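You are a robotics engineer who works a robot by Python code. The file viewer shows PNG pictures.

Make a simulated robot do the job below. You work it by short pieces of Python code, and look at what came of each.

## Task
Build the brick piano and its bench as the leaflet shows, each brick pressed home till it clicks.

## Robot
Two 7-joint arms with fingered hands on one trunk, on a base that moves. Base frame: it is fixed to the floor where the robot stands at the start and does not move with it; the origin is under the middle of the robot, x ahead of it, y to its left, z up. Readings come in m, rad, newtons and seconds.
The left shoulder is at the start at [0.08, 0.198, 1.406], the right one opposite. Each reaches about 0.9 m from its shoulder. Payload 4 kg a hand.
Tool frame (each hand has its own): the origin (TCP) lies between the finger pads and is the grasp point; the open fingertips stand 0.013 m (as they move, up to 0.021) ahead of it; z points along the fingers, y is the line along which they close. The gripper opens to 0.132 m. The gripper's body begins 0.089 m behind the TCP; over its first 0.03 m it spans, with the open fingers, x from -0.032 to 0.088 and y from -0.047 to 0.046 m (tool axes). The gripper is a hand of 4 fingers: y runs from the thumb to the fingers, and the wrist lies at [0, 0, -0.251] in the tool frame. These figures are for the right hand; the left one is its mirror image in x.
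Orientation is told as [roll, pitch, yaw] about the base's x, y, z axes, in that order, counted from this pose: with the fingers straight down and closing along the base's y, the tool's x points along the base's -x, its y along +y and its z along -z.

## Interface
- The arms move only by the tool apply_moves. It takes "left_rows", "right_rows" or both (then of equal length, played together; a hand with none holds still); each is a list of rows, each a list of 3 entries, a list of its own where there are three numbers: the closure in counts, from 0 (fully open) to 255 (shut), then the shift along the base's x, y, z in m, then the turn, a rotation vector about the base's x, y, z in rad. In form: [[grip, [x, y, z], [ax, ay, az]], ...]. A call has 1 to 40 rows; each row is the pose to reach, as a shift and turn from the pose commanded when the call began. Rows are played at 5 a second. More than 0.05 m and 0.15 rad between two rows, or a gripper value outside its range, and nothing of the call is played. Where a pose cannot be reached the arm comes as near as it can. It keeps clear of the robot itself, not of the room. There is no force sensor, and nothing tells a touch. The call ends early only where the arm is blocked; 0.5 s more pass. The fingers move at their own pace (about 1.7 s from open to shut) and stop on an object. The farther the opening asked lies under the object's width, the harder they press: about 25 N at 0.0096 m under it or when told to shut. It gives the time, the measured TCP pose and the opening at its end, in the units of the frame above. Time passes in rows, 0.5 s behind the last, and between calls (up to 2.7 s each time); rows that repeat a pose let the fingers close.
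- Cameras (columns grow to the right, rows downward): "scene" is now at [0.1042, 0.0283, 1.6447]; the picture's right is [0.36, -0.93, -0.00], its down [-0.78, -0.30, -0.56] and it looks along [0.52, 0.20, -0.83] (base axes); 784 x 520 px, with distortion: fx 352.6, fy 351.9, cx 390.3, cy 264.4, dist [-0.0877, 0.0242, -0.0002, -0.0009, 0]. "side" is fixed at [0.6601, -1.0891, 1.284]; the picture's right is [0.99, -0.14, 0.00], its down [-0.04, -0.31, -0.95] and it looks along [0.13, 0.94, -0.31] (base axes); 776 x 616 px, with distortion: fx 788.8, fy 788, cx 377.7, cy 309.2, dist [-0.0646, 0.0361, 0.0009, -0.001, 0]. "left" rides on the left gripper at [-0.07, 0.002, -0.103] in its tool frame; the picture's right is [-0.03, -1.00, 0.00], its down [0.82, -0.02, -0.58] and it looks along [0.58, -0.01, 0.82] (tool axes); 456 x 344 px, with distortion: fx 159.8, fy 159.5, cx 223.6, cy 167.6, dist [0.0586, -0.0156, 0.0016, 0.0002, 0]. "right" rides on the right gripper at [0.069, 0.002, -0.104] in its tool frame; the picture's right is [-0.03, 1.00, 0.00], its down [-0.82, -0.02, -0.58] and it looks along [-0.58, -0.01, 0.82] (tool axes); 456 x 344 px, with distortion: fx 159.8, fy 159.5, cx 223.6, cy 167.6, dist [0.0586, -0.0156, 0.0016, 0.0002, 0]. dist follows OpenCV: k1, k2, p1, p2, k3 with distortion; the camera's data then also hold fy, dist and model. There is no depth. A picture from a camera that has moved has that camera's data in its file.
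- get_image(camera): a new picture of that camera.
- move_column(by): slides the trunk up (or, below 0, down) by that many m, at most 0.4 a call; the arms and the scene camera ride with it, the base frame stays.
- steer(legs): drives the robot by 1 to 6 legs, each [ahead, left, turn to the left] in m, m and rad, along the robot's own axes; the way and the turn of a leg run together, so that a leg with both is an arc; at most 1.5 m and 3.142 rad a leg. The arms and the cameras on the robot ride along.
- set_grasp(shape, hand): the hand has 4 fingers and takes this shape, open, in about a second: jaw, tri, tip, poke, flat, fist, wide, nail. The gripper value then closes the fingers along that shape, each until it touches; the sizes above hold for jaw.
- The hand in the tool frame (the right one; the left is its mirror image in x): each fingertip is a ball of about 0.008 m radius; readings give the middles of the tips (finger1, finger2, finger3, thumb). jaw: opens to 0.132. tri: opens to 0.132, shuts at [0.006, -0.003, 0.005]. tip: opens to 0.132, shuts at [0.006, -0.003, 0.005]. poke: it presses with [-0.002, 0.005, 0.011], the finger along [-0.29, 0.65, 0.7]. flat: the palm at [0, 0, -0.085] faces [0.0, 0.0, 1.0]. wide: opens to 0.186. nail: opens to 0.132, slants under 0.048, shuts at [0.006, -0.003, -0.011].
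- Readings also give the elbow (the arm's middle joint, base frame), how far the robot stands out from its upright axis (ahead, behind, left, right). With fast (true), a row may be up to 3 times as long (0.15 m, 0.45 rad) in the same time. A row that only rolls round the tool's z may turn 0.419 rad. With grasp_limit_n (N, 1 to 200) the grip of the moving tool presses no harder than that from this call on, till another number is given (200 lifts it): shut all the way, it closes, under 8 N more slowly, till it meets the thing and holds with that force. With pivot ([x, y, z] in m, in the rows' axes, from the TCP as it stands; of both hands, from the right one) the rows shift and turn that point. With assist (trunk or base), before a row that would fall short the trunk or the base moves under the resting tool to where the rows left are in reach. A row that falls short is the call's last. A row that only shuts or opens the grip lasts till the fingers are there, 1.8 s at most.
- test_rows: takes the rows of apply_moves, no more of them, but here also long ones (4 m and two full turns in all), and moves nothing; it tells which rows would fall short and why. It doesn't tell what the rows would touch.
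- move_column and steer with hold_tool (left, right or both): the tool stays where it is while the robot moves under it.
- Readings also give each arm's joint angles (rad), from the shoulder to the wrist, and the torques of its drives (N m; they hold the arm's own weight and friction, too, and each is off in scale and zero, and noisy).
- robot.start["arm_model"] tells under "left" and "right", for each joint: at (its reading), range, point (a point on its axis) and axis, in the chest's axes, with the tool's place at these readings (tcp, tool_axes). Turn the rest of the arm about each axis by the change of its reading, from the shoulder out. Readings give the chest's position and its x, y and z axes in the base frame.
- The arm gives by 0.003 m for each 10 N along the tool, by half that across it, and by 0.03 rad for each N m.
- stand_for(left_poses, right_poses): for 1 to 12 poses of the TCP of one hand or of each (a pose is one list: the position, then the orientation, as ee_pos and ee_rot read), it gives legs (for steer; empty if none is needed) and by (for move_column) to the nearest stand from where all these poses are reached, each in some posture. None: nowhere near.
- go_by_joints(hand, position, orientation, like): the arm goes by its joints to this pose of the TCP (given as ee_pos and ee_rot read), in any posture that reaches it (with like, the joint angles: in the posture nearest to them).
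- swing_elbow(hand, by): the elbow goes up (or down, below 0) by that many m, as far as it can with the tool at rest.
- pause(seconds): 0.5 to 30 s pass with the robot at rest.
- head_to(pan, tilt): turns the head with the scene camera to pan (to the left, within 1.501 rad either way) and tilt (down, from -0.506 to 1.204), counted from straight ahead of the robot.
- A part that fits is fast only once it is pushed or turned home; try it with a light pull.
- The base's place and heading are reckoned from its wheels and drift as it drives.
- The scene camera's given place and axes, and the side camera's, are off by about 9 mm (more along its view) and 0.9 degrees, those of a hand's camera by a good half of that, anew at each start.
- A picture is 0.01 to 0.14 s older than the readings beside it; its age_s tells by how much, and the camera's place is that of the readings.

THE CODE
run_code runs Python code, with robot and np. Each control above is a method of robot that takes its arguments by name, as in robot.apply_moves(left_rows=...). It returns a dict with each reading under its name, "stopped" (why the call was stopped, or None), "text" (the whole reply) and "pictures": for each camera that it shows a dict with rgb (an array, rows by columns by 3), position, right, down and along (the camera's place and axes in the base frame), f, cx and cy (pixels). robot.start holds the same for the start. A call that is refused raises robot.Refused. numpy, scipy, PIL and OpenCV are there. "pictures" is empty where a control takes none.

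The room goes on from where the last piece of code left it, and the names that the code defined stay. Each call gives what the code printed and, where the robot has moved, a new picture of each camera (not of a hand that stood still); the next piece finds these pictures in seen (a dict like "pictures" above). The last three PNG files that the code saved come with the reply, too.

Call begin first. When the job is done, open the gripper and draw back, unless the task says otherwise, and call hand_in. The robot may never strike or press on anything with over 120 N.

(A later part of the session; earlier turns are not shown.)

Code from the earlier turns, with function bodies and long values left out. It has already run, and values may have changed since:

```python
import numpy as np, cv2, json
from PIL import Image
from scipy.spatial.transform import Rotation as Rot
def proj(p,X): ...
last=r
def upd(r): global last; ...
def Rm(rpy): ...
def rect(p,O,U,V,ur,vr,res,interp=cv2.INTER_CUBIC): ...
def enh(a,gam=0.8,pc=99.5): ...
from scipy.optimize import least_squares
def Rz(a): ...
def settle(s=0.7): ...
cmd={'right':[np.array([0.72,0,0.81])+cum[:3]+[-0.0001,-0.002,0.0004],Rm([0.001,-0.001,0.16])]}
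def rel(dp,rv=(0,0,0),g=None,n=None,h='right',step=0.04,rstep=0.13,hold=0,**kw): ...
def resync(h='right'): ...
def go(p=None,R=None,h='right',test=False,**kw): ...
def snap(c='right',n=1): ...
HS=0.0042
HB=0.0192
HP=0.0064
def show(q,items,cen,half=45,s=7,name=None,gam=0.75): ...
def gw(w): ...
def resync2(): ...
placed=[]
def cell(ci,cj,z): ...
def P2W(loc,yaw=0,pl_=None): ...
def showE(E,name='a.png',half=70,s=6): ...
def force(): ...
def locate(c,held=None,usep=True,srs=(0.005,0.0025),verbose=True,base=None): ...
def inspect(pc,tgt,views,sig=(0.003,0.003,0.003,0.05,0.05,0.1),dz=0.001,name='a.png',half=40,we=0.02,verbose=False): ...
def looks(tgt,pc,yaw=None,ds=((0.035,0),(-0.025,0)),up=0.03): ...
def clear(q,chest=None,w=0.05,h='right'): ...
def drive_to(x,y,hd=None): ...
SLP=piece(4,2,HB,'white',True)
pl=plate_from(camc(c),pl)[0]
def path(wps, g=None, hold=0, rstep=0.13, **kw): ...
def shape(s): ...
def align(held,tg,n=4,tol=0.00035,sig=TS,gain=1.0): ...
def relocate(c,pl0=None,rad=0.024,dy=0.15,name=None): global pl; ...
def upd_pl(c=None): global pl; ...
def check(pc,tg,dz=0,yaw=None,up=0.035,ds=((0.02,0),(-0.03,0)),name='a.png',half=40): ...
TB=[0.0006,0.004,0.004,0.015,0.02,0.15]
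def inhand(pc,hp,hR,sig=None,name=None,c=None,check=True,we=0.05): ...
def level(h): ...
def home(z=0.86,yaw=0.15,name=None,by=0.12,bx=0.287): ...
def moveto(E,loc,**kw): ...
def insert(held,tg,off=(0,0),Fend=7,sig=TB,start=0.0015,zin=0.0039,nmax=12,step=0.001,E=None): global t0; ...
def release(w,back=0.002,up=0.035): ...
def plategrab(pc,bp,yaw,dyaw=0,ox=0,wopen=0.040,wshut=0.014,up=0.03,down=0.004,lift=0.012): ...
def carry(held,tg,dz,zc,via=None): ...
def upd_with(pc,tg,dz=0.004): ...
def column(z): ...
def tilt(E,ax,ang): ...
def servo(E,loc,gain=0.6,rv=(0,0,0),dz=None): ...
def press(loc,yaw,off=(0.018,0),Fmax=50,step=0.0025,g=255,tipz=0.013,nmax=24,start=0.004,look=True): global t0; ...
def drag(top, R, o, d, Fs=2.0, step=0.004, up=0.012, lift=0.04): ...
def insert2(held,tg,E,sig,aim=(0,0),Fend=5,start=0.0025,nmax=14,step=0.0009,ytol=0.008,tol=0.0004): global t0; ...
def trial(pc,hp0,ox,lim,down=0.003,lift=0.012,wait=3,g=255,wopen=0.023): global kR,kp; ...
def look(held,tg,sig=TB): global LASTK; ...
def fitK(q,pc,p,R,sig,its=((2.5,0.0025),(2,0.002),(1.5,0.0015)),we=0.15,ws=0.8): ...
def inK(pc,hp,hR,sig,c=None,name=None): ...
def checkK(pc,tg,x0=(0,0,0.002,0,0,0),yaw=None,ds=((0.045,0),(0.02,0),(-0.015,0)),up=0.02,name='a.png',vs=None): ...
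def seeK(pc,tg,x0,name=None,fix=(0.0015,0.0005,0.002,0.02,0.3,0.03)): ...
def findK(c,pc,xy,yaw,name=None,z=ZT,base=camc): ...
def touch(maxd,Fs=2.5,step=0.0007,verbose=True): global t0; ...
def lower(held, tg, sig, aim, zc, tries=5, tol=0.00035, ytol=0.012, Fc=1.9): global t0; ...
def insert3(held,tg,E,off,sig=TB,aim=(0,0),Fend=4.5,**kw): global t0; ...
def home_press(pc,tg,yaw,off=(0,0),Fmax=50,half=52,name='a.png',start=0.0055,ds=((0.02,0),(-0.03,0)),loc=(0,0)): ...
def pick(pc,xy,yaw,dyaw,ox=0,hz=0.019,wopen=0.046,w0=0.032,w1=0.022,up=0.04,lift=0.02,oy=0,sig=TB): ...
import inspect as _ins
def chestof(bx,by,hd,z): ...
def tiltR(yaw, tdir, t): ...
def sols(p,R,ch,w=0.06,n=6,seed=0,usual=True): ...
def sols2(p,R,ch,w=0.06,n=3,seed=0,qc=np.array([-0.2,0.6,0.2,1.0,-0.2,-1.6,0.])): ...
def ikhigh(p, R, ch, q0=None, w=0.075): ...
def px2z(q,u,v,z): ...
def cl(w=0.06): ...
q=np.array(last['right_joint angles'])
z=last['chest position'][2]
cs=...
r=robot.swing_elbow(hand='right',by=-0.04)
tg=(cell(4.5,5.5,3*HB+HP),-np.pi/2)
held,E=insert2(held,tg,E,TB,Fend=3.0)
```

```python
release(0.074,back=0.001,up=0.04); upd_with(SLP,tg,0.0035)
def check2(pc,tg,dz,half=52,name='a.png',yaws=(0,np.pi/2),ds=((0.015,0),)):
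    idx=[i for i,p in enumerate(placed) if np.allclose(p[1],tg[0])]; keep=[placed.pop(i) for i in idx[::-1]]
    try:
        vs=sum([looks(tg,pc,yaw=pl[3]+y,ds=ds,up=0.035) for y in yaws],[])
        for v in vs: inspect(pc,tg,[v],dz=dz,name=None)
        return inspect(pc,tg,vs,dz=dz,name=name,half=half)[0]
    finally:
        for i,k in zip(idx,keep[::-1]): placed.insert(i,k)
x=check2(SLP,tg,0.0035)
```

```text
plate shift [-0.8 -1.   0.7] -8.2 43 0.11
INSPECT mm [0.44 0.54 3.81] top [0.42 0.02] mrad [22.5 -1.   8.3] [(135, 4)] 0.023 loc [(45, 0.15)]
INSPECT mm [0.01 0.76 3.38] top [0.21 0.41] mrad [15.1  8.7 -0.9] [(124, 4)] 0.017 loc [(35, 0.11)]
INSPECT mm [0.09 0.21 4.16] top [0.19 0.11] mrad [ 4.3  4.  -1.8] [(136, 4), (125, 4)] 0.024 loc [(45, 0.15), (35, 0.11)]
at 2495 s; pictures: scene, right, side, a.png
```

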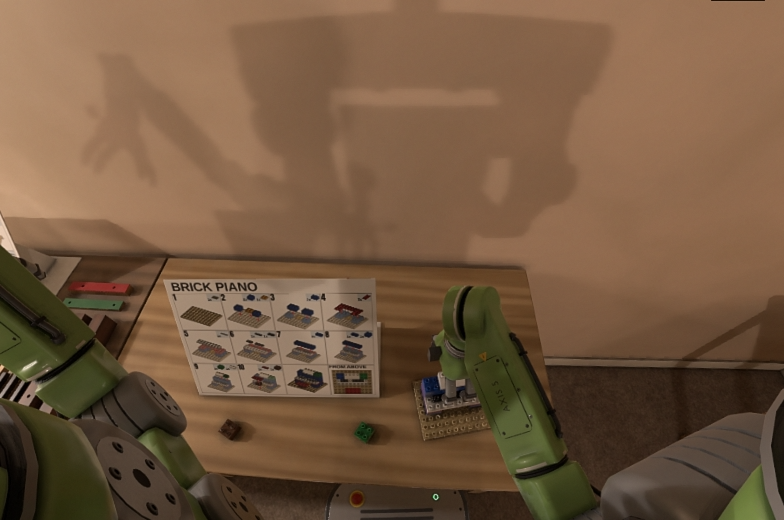

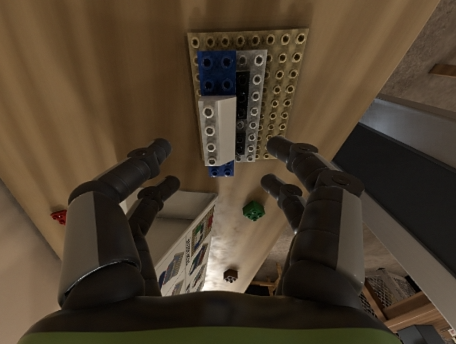

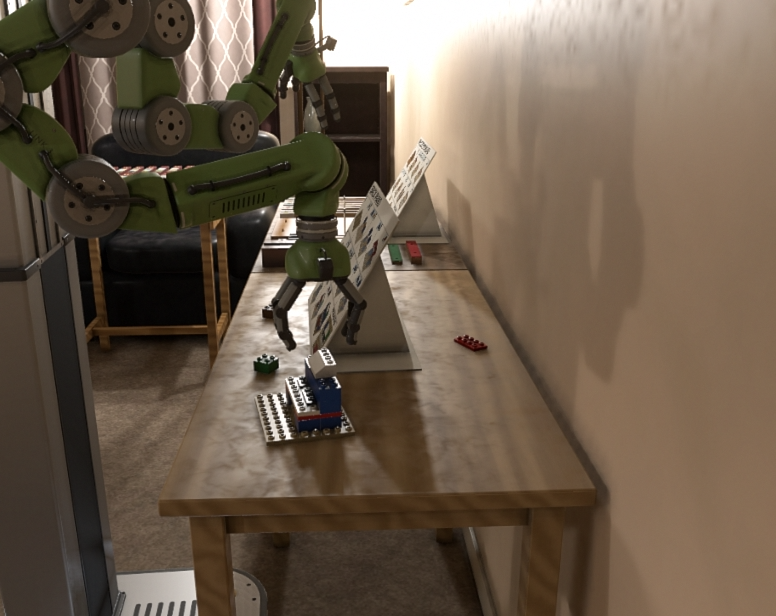

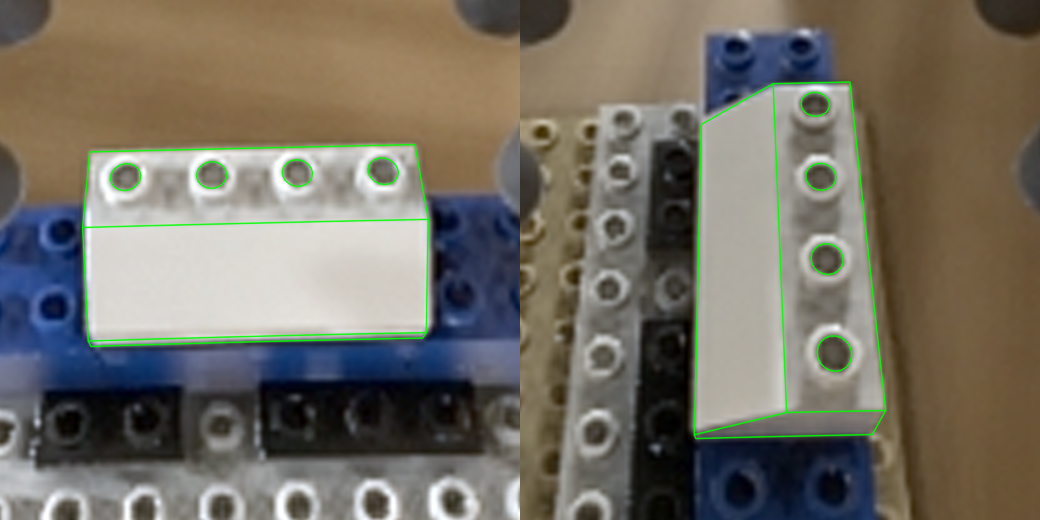

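```python
placed.append((SLP,)+tg)
press(tg[0]+[-0.001,0,HB+HS],np.pi/2,off=(0,0),Fmax=48,start=0.006); rel([0,0,0.036],step=0.012)
rel([0,0,0.008],g=gw(0.074),hold=1); settle(0.5); upd_pl()
x=check2(SLP,tg,0.001,yaws=(np.pi/2,0))
```

```text
press offset [-0.6  0.4  8.4] 29 0.24
 (-1N 4.8|0.4,-0.3) (-0N 1.7|0.2,-0.7) (3N 0.5|0.1,-0.0) (8N -0.2|0.2,0.0) (11N -1.8|0.2,0.0) (17N -2.5|0.7,-0.0) (23N -2.8|1.0,0.0) (29N -3.1|1.2,0.0) (33N -3.1|1.2,0.1) (40N -3.8|1.8,0.2) (44N -4.4|2.7,0.3) (42N -5.6|2.4,0.3) (1N -24.9|4.0,0.4) (3N -26.0|1.8,1.2) (7N -27.8|2.3,1.1) (11N -30.3|2.1,3.7) (0N -37.2|3.5,0.4) (1N -39.2|-1.6,1.1) (0N -35.2|1.5,-0.3) (1N -31.8|-0.2,-6.1) (1N -49.8|2.3,-1.5) (1N -48.2|3.3,-1.9) (0N -45.7|-2.1,-5.1) (2N -52.4|-0.1,-2.2)
  plate shift [-1.2  0.1 -0.3] -45.8 5 0.65
Traceback (most recent call last):
  File "code210", line 3, in <module>
    rel([0,0,0.008],g=gw(0.074),hold=1); settle(0.5); upd_pl()
                                                      ~~~~~~^^
  File "code98", line 33, in upd_pl
    if len(q['X'])<16 or q['rms']>0.35 or abs(new[2]-pl[2])>0.004: raise RuntimeError('baseplate fit poor')
                                                                   ^^^^^^^^^^^^^^^^^^^^^^^^^^^^^^^^^^^^^^^^
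RuntimeError: baseplate fit poor
at 2532 s; pictures: scene, right, side
```

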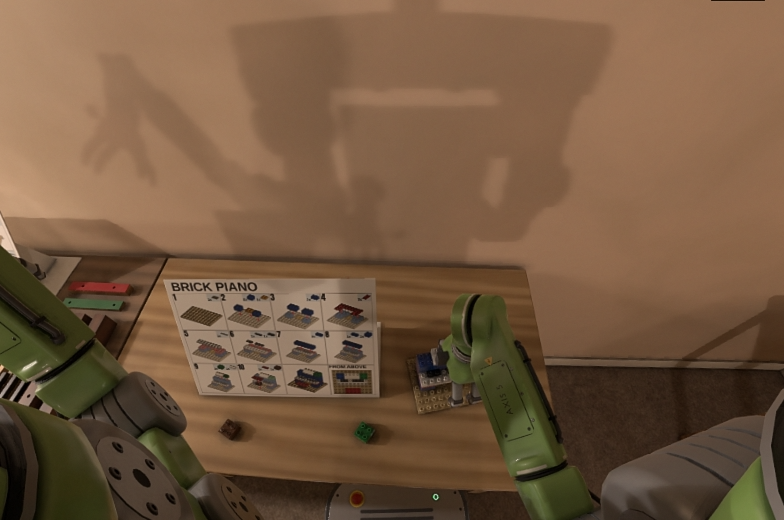

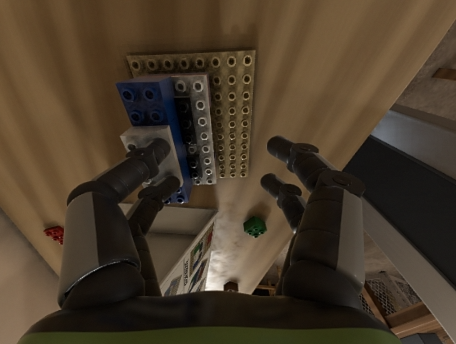

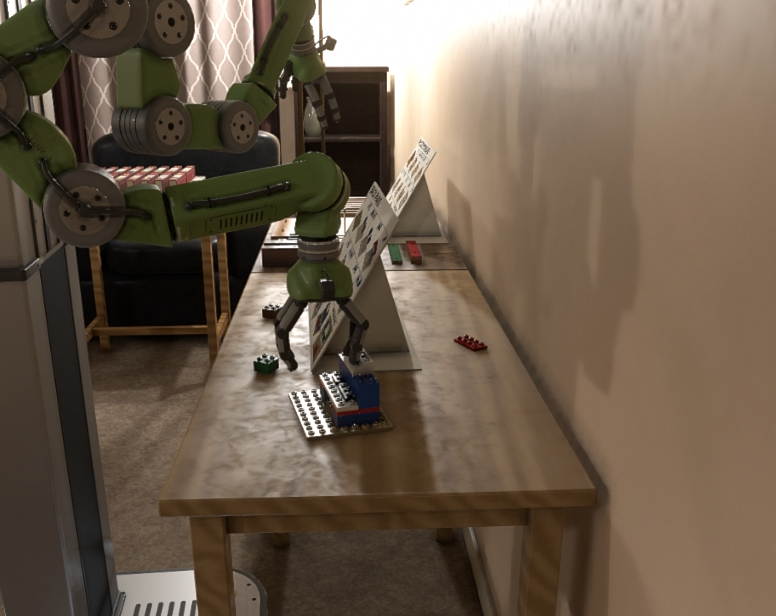

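```python
rel([0,0,0.045],step=0.009); go([0.785,0.003,0.90],[0,0,0.2]); resync2()
c=snap(n=2); relocate(c,pl0=[pl[0]+0.043,pl[1]+0.005,pl[2],pl[3]+0.03],name='a.png'); print(pl)
```

```text
resync [1.3 0.3 0.1] [-1.2 -4.3  4. ]
  relocate score 0.27 [0.7542 0.0044 0.7708 0.1518]
  plate shift [-0.4  0.2  0.8] 1.5 48 0.17
[0.7538 0.0047 0.7708 0.1533]
at 2536 s; pictures: scene, right, side, a.png
```

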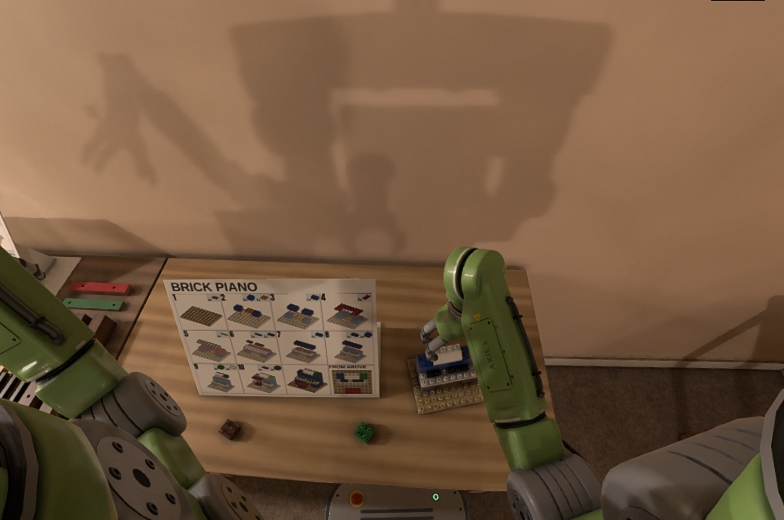

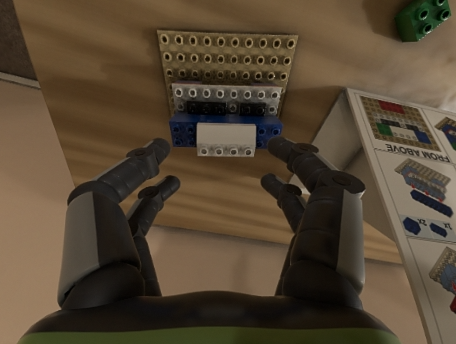

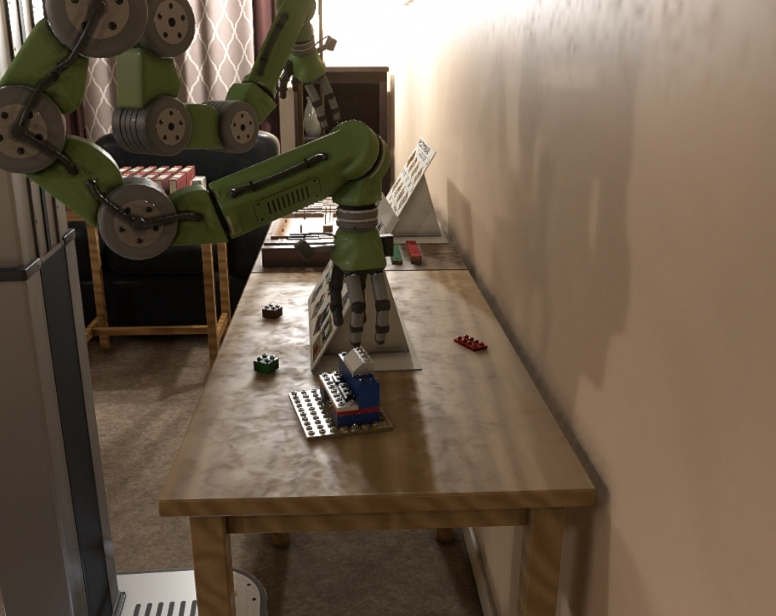

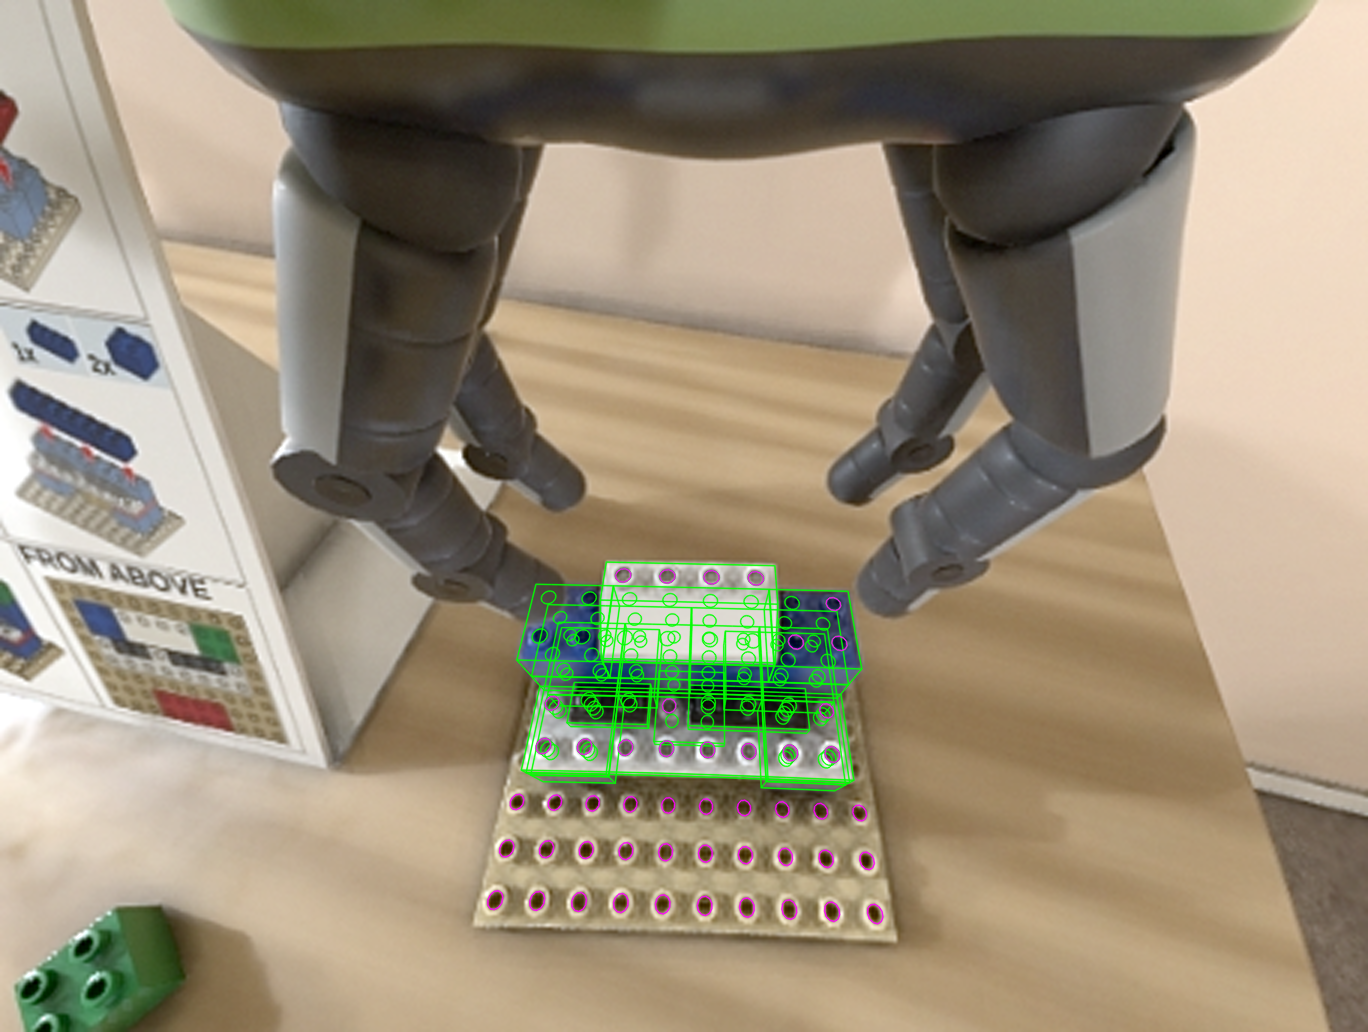

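```python
src=_ins.getsource(press).replace("if F>Fmax or last['stopped']: break","Fpk=max(Fpk,F)\n        if F>Fmax or last['stopped']: break\n        if e[2]<-4.5 or (Fpk>20 and F<Fpk-10) or np.linalg.norm(e[:2])>3.5: print(' GUARD'); break").replace("log=[]; dz=0","log=[]; dz=0; Fpk=0")
exec(src,globals()); PRESS_SRC=src
x=check2(SLP,tg,0.001,yaws=(0,np.pi/2),ds=((0.02,0),(-0.02,0)),half=52,name=None)
gp,gR=P2W(*tg)
# low side view: lean the hand so that the camera looks at the right end of the model
c=snap(n=2); Image.fromarray(show(locate(c,verbose=False),[],gp,60,8)).save('a.png')
```

```text
INSPECT mm [0.29 0.45 0.75] top [0.2  0.37] mrad [ 3.6 -3.6  6.4] [(136, 4)] 0.011 loc [(41, 0.24)]
INSPECT mm [0.21 0.28 0.76] top [0.16 0.36] mrad [-3.7 -2.3  6.2] [(99, 4)] 0.011 loc [(45, 0.3)]
INSPECT mm [-0.08  0.2   0.58] top [0.13 0.48] mrad [-12.   9.  -2.] [(128, 4)] 0.011 loc [(35, 0.1)]
INSPECT mm [-0.03  0.68 -0.41] top [0.18 1.06] mrad [-16.4   9.    0.6] [(100, 4)] 0.01 loc [(31, 0.1)]
INSPECT mm [0.02 0.04 0.75] top [0.15 0.43] mrad [-16.9   5.8  -2.5] [(136, 4), (97, 4), (128, 4), (101, 4)] 0.023 loc [(41, 0.24), (45, 0.3), (35, 0.1), (31, 0.1)]
at 2544 s; pictures: scene, right, side, a.png
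```

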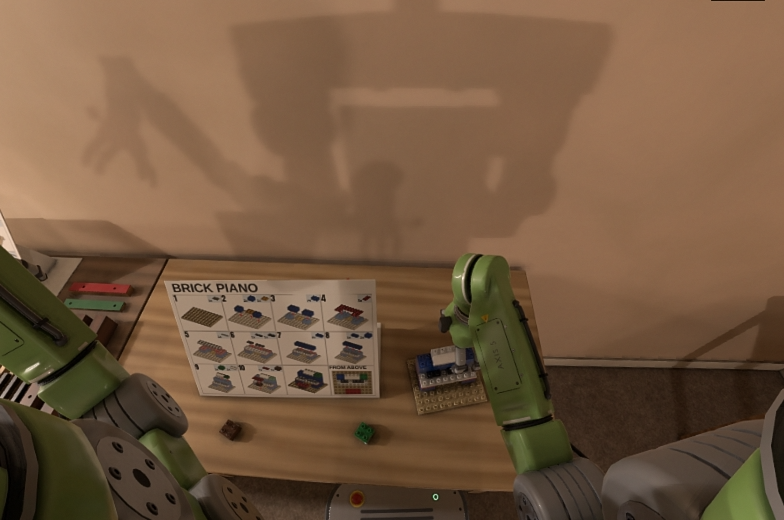

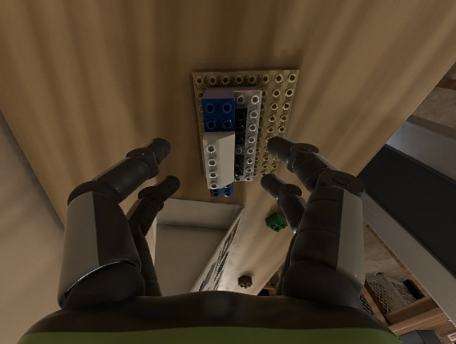

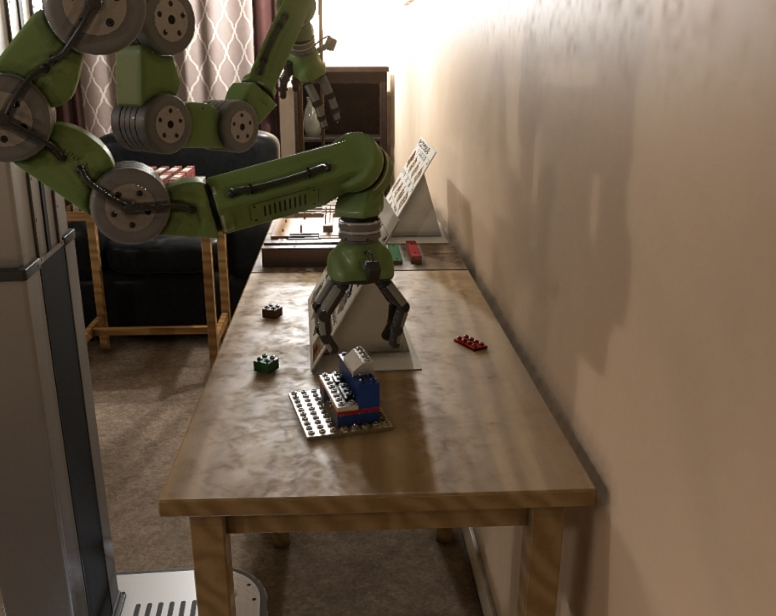

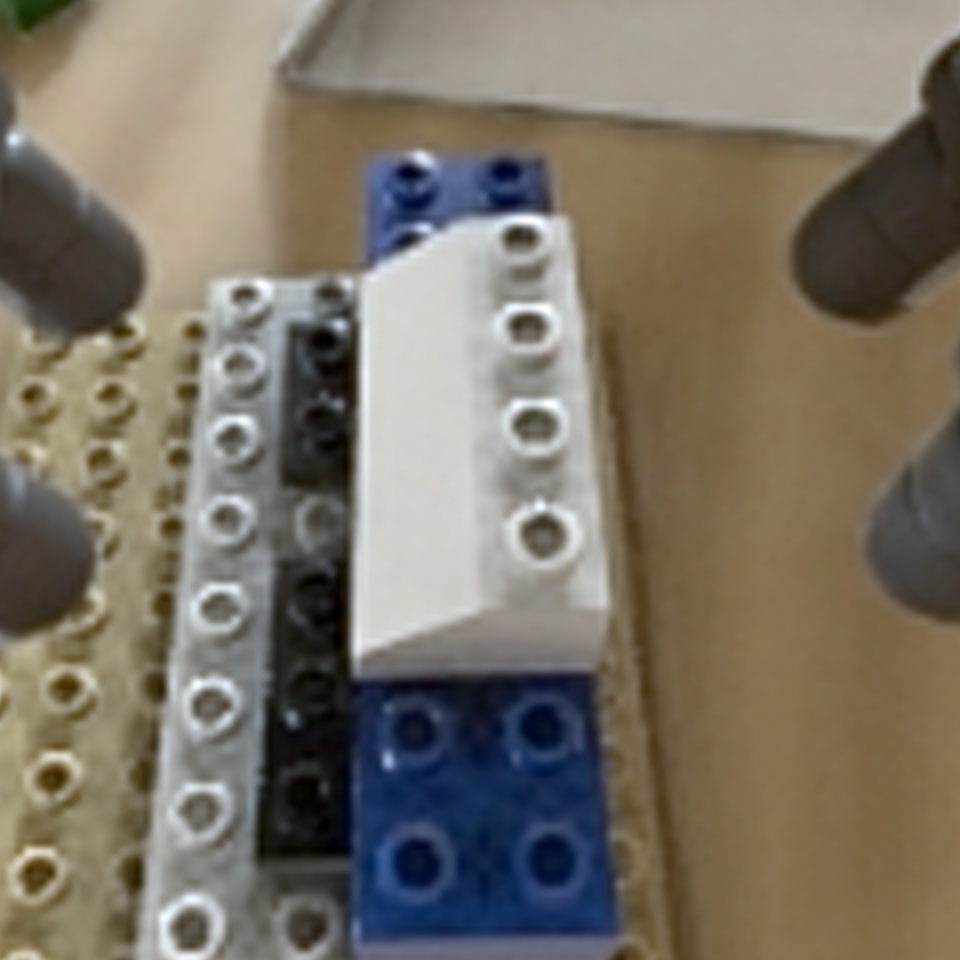

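```python
def slide(goal,lx=-0.048,w=0.08,Fs=2.8):
    global pl
    R=Rm([0,0,pl[3]]); top,_=P2W(np.array([lx,0,HS])); o=np.array([-0.018,0,0.013]); pt=top-R@o; p0=cmd['right'][0]
    path([(np.r_[p0[:2],0.895],None,0.02),(np.r_[pt[:2],0.895],R,0.03)]); rel([0,0,0],g=gw(w),hold=2)
    go(pt+[0,0,0.012],step=0.02); settle(0.6); upd_pl(); top,_=P2W(np.array([lx,0,HS])); R=Rm([0,0,pl[3]]); pt=top-R@o
    go(pt+[0,0,0.001],R,step=0.006); settle(0.5); ok,F=touch(0.009,Fs,step=0.001)
    if not ok: raise RuntimeError('no touch')
    dy=goal[2]-pl[3]; c0=np.r_[pl[:2],0]; c1=np.r_[goal[:2],0]; p=cmd['right'][0]; p1=c1+Rz(dy)@(p-c0)
    go(p1,Rz(dy)@cmd['right'][1],step=0.004,hold=1); settle(0.5); print('  F',round(force(),1)); rel([0,0,0.03],step=0.01); settle(0.6)
    pl=np.array([goal[0],goal[1],pl[2],goal[2]]); relocate(snap(n=2),rad=0.007,dy=0.06); print(pl)
slide((0.705,-0.002,0.135))
```

```text
plate shift [ 0.8 -0.5  1.1] 0.2 27 0.15
  touch [-0.7, 0.1, 1.2, 3.3] z 0.7808
  F 8.5
  relocate score 0.182 [ 0.707  -0.002   0.7708  0.139 ]
  plate shift [-1.4 -0.1  1.3] -0.3 32 0.17
[ 0.7056 -0.0021  0.7708  0.1387]
at 2561 s; pictures: scene, right, side
```

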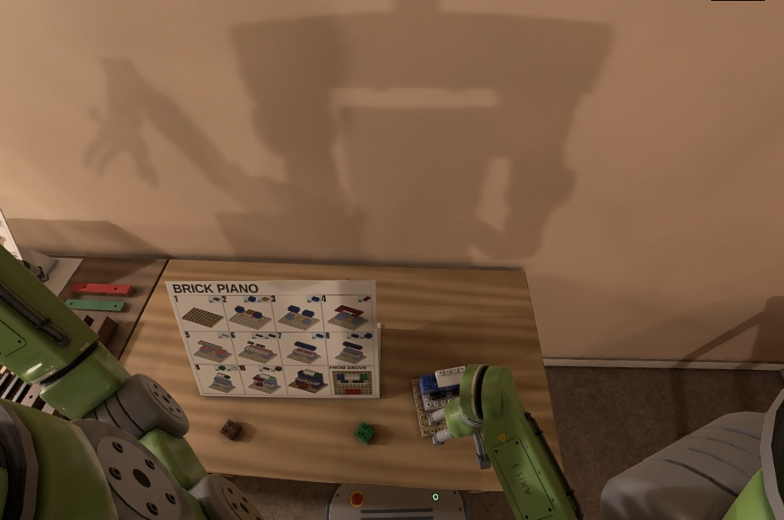

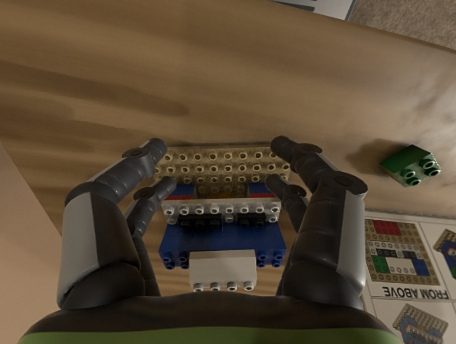

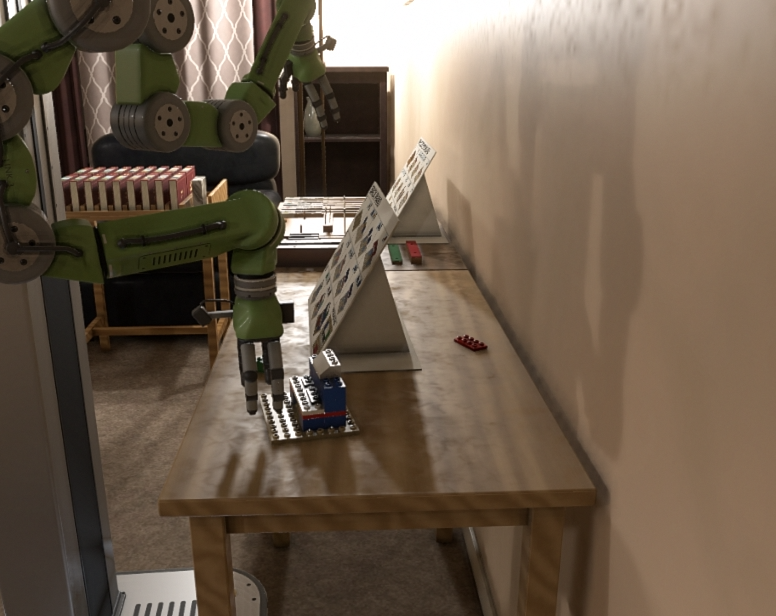

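```python
c=snap(n=4); gp,gR=P2W(*tg); Image.fromarray(show(locate(c,verbose=False),[],gp-[0,0,0.01],70,7)).save('b.png')
rel([0,0,0.08],step=0.02)
press(tg[0]+[0.008,-0.016,HB+HS],0,off=(0.018,0),Fmax=38,start=0.003); rel([0,0,0.03],step=0.012)
press(tg[0]+[0.008,0.016,HB+HS],0,off=(0.018,0),Fmax=38,start=0.003); rel([0,0,0.036],step=0.012)
rel([0,0,0.008],g=gw(0.074),hold=1); settle(0.5); upd_pl()
x=check2(SLP,tg,0.001,yaws=(0,np.pi/2),ds=((0.02,0),(-0.02,0)),half=52,name=None)
```

```text
press offset [ 0.3 -0.1  8.5] 37 0.13
 (-0N 1.1|-0.1,-0.1) (6N 0.4|0.1,-0.2) (12N -0.1|0.4,-0.4) (17N -0.5|0.7,-0.7) (25N -0.6|0.7,-0.6) (32N -0.8|0.8,-0.8) (37N -1.1|1.0,-0.7) (41N -1.4|1.2,-1.0)
 press offset [-0.  -0.2  9. ] 37 0.15
 (-0N 0.9|0.6,-0.3) (6N -0.5|0.6,-0.6) (13N -0.8|0.8,-0.8) (19N -0.8|0.8,-0.7) (24N -1.0|0.8,-0.9) (31N -1.2|1.1,-1.1) (36N -1.4|1.2,-1.0) (41N -1.5|1.3,-1.1)
  plate shift [-0.2  1.2  0.3] -3.7 41 0.16
INSPECT mm [0.62 0.28 0.33] top [ 0.75 -0.1 ] mrad [16.2  5.5  6.7] [(131, 4)] 0.013 loc [(43, 0.14)]
INSPECT mm [ 0.74 -0.08  0.09] top [0.89 0.15] mrad [-9.9  6.5 -8.6] [(96, 4)] 0.011 loc [(45, 0.14)]
INSPECT mm [0.04 0.39 0.16] top [0.46 0.21] mrad [ 8.  18.1 -1.1] [(126, 4)] 0.012 loc [(35, 0.09)]
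INSPECT mm [ 0.09  0.27 -0.05] top [0.42 0.38] mrad [-4.7 13.9 -0.3] [(101, 4)] 0.013 loc [(31, 0.11)]
INSPECT mm [ 0.06 -0.05  0.71] top [0.46 0.03] mrad [-3.3 16.8 -2.4] [(136, 4), (96, 4), (128, 4), (101, 4)] 0.027 loc [(43, 0.14), (45, 0.14), (35, 0.09), (31, 0.11)]
at 2603 s; pictures: scene, right, side, b.png
```

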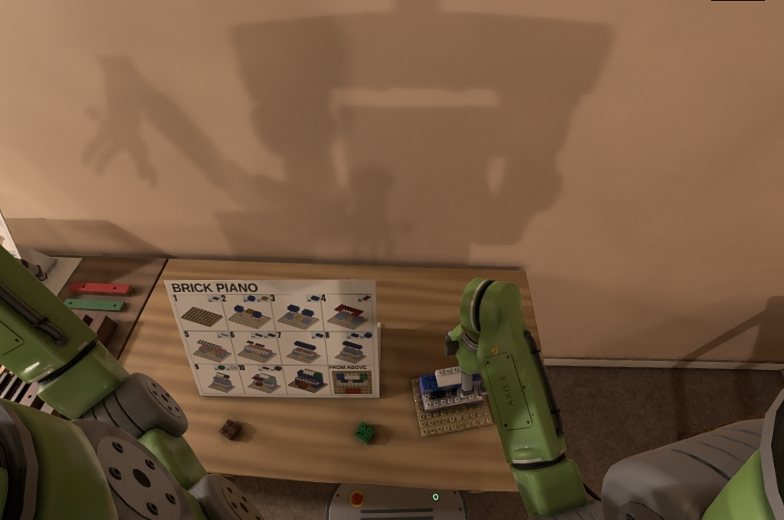

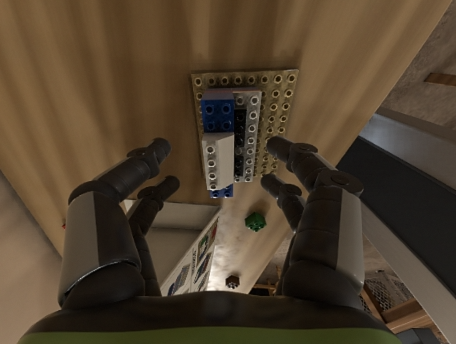

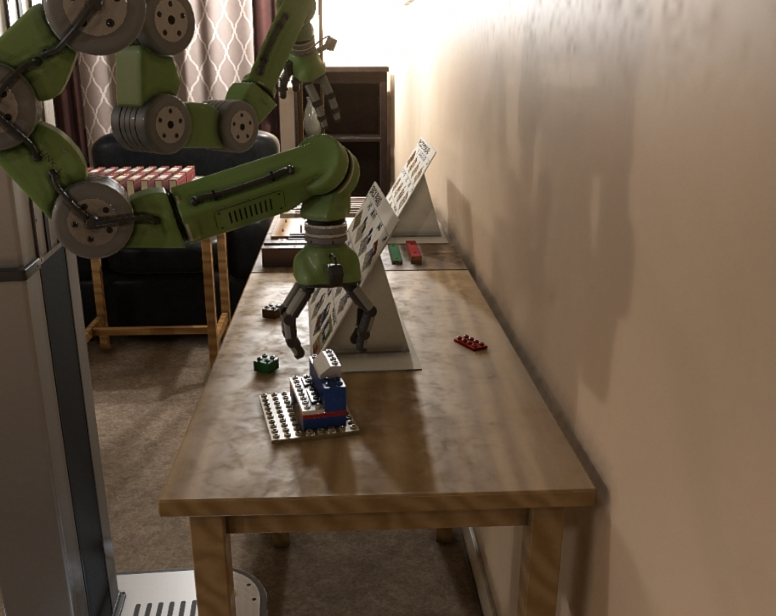

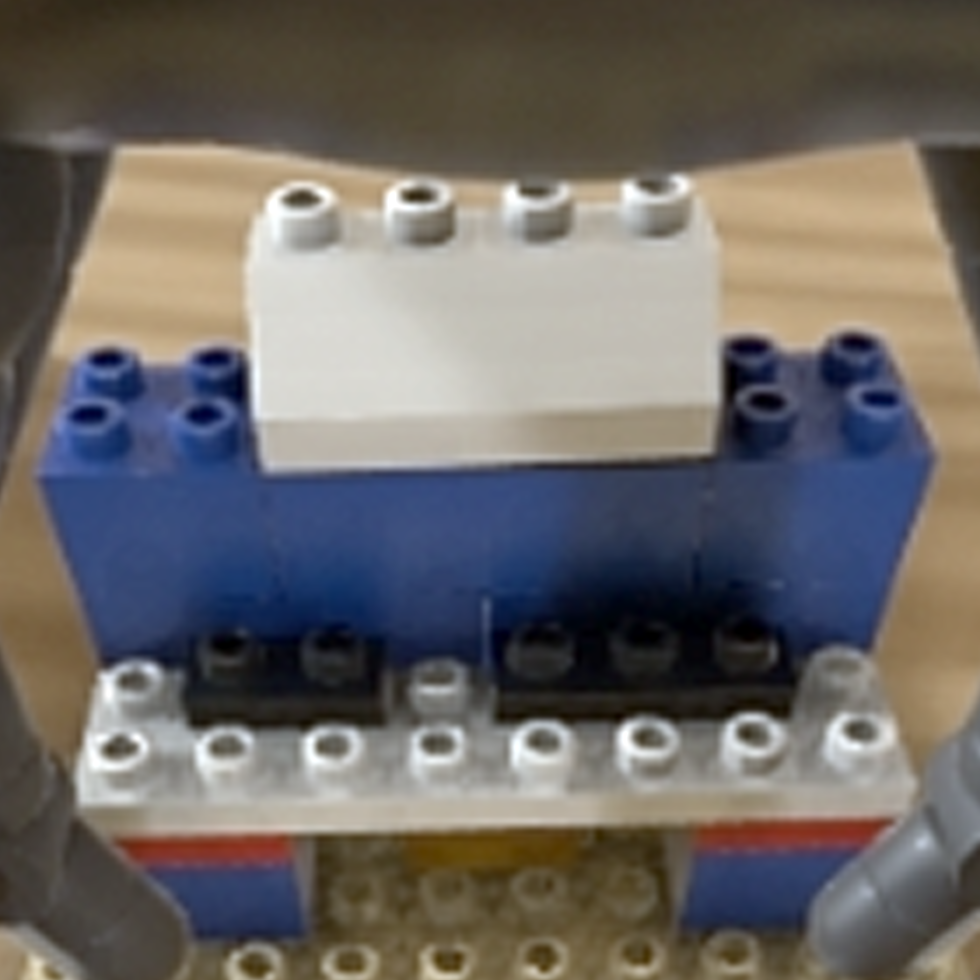

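```python
def frontview(lx,ly,z,t=0.0,w=0.09,n=6):
    R=tiltR(pl[3],pl[3]+np.pi,t); p,_=P2W(np.array([lx,ly,0])); p[2]=z; p0=cmd['right'][0]
    if np.linalg.norm(p0[:2]-p[:2])>0.04: path([(np.r_[p0[:2],0.895],None,0.02),(np.r_[p[:2],0.895],R,0.03)])
    go(p,R,g=gw(w),step=0.015); settle(0.8); return snap(n=n)
c1=frontview(-0.03,0,0.83,0.0,w=0.09); q1=locate(c1)
def ortho(q,lx,z0=0.03,z1=0.092,half=0.07,res=0.0001):
    o,_=P2W(np.array([lx,0,0])); R=Rz(pl[3]); return enh(rect(q,o,-R[:,1],np.array([0,0,1.]),(-half,half),(z0,z1),res))
a=ortho(q1,0.016).copy()
for zz in (2*HB+HP,3*HB+HP,3*HB+HP+0.0064):
    v=int(round((0.092-zz)/0.0001)); a[v,::12]=(0,255,0); a[v,1::12]=(0,255,0)
Image.fromarray(a).save('a.png')
```

```text
loc n 41 rms 0.161 tool-cmd [-0.4  0.2 -0.4] [ 2.   4.5 -0.4]
at 2608 s; pictures: scene, right, side, a.png
```

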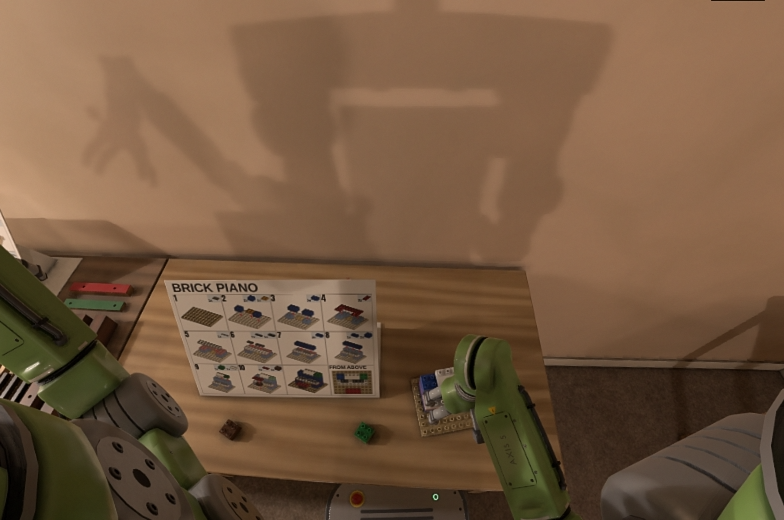

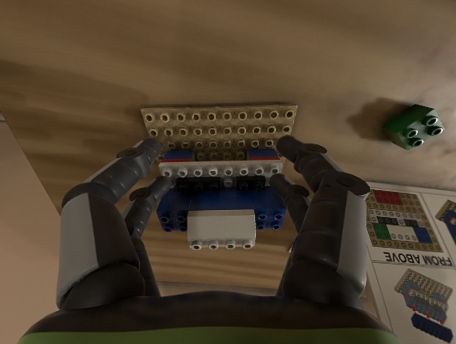

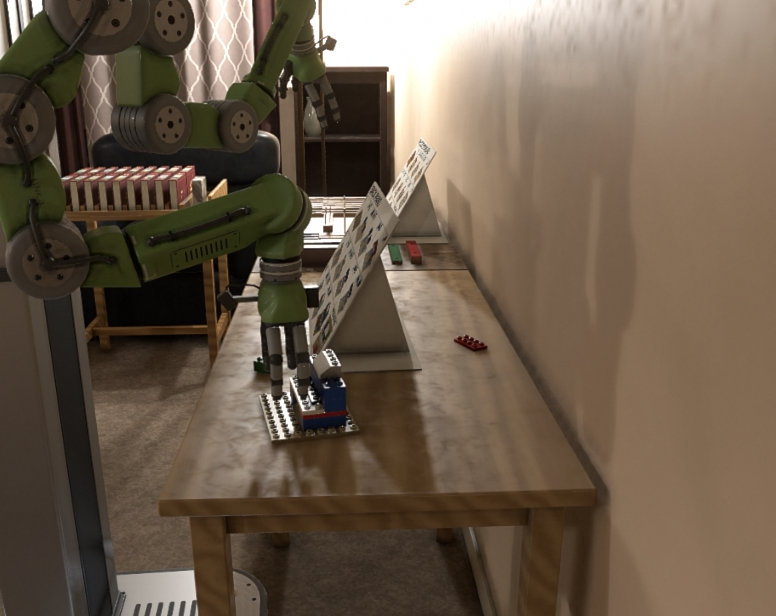

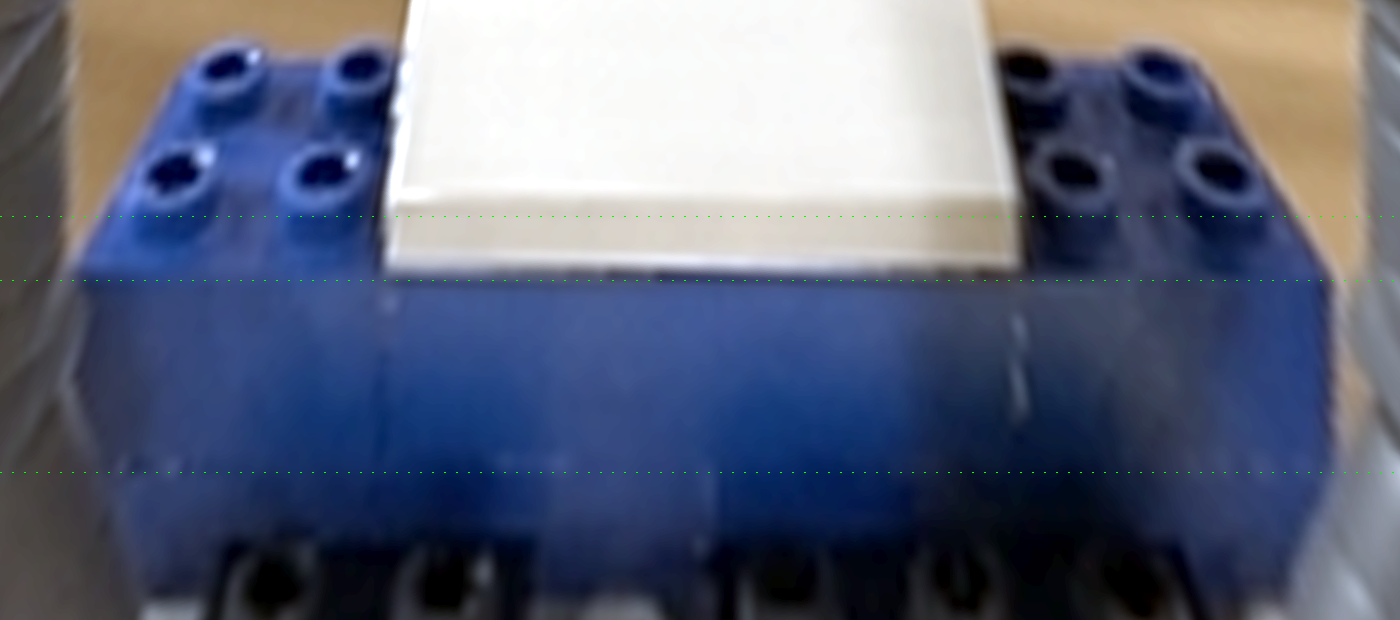

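```python
def survey(views,ctr=(0.032,0),z=0.895,w=0.09):
    vs=[]
    for yaw,dx,dy in views:
        R=Rm([0,0,pl[3]+yaw]); p,_=P2W(np.array([ctr[0],ctr[1],0])); p=p+R@np.array([-dx,dy,0]); p[2]=z
        if cmd['right'][0][2]<z-0.005: go(np.r_[cmd['right'][0][:2],z],step=0.02)
        go(p,R,g=gw(w)); settle(0.8); vs.append(snap(n=4))
    return vs
def triang(vs,ref=None):
    D={}; R=Rz(pl[3]); qs=[]
    for c in vs:
        q=locate(c,verbose=False); qs.append(q)
        for X,U in zip(q['X'],q['U']):
            l=R.T@(X-pl[:3]); D.setdefault(tuple(np.round(l*1000,1)),[]).append((len(qs)-1,U,X))
    print([(len(q['X']),round(float(q['rms']),2)) for q in qs])
    # bundle: cameras free, baseplate studs fixed, other studs free
    keys=[k for k,v in D.items() if len(v)>=3 and k[2]>1]; fix=[k for k in D if k[2]<=1]
    def cam(q,x):
        q2=dict(q); Rr=Rot.from_rotvec(x[3:]).as_matrix(); q2['position']=np.array(q['position'])+x[:3]
        for k in ('right','down','along'): q2[k]=Rr@np.array(q[k])
        return q2
    ob=[[(j,U,X) for j,k in enumerate(keys) for (v,U,X) in D[k] if v==i]+[(-1,U,X) for k in fix for (v,U,X) in D[k] if v==i] for i in range(len(qs))]
    ob=[(np.array([o[0] for o in b]),np.array([o[1] for o in b]),np.array([o[2] for o in b])) for b in ob]
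    def f(x):
        d=np.vstack([x[6*len(qs):].reshape(-1,3),np.zeros(3)]); r=[]
        for i,(J,U,X) in enumerate(ob): r.append((proj(cam(qs[i],x[6*i:6*i+6]),X+d[J])-U).ravel())
        return np.concatenate(r+[0.1*d[:-1].ravel()/0.001])
    s=least_squares(f,np.zeros(6*len(qs)+3*len(keys)),loss='soft_l1',f_scale=0.15,x_scale=0.001); d=s.x[6*len(qs):].reshape(-1,3)@R*1000
    return {k:(dd,len(D[k])) for k,dd in zip(keys,d)}
vs=survey([(0,0.03,0),(0,-0.02,0),(0.8,0.02,0),(np.pi/2,0.03,0),(np.pi/2,-0.02,0),(2.3,0.02,0),(2.9,0.03,0),(2.9,-0.01,0)])
T=triang(vs)
for k in sorted(T,key=lambda k:(k[2],k[0],k[1])): print([float(v) for v in k],np.round(T[k][0],2),T[k][1])
```

```text
[(41, 0.2), (51, 0.17), (47, 0.17), (39, 0.14), (41, 0.15), (50, 0.12), (40, 0.15), (33, 0.13)]
[-8.0, -56.0, 32.0] [-0.06  0.26  0.33] 8
[-8.0, -40.0, 32.0] [-0.12  0.24  0.37] 7
[-8.0, -24.0, 32.0] [-0.11  0.23  0.37] 6
[-8.0, -8.0, 32.0] [-0.08  0.19  0.26] 6
[-8.0, 8.0, 32.0] [-0.09  0.09  0.18] 6
[-8.0, 24.0, 32.0] [-0.15  0.02  0.49] 6
[-8.0, 40.0, 32.0] [-0.1   0.08  0.32] 6
[-8.0, 56.0, 32.0] [-0.04  0.22  0.3 ] 8
[8.0, -56.0, 32.0] [-0.21 -0.1  -0.35] 5
[8.0, 8.0, 32.0] [-0.42 -0.09 -0.6 ] 3
[8.0, 56.0, 32.0] [-0.07  0.21  0.01] 3
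[24.0, -56.0, 64.0] [-0.11  0.14  1.09] 8
[24.0, -40.0, 64.0] [-0.22  0.04  0.73] 6
[24.0, 56.0, 64.0] [-0.14 -0.13  0.97] 8
[40.0, -56.0, 64.0] [-0.08  0.03  1.19] 8
[40.0, -40.0, 64.0] [-0.07 -0.08  0.69] 6
[40.0, 56.0, 64.0] [-0.18 -0.05  0.82] 8
[40.0, -24.0, 83.2] [0.18 0.27 1.05] 8
[40.0, -8.0, 83.2] [0.19 0.17 1.15] 8
[40.0, 8.0, 83.2] [0.22 0.04 1.32] 8
[40.0, 24.0, 83.2] [0.19 0.1  1.26] 8
at 2626 s; pictures: scene, right, side
```

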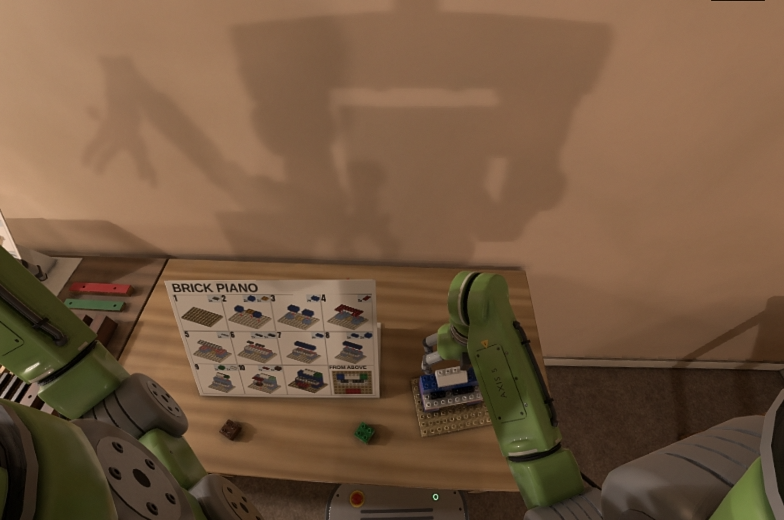

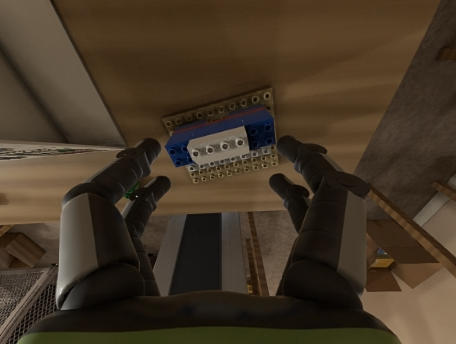

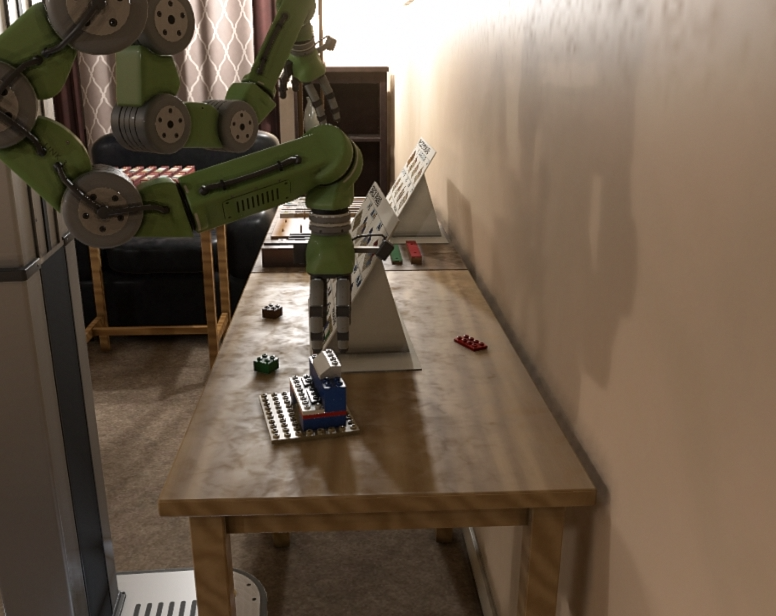

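```python
go(np.r_[cmd['right'][0][:2],0.895],[0,0,pl[3]+1.2]); go([0.72,pl[1],0.895],[0,0,pl[3]]); settle(0.5); upd_pl()
press(tg[0]+[-0.0107,0,0.0134],0,off=(-0.018,0),Fmax=24,start=0.003,step=0.002,nmax=10); rel([0,0,0.04],step=0.012)
rel([0,0,0.008],g=gw(0.09),hold=1); settle(0.5); upd_pl()
```

```text
plate shift [ 0.3 -0.8  1.1] 0.1 52 0.24
 press offset [ 0.5 -0.3 10.3] 38 0.11
 GUARD
 (6N 1.8|-1.4,0.3) (8N 1.3|-1.7,0.4) (11N 1.0|-1.9,0.4) (14N -0.2|-3.3,0.4) (8N -8.8|1.0,2.7)
  plate shift [-2.7  1.9  5.5] -2.6 5 0.31
Traceback (most recent call last):
  File "code217", line 3, in <module>
    rel([0,0,0.008],g=gw(0.09),hold=1); settle(0.5); upd_pl()
                                                     ~~~~~~^^
  File "code98", line 33, in upd_pl
    if len(q['X'])<16 or q['rms']>0.35 or abs(new[2]-pl[2])>0.004: raise RuntimeError('baseplate fit poor')
                                                                   ^^^^^^^^^^^^^^^^^^^^^^^^^^^^^^^^^^^^^^^^
RuntimeError: baseplate fit poor
at 2649 s; pictures: scene, right, side
```

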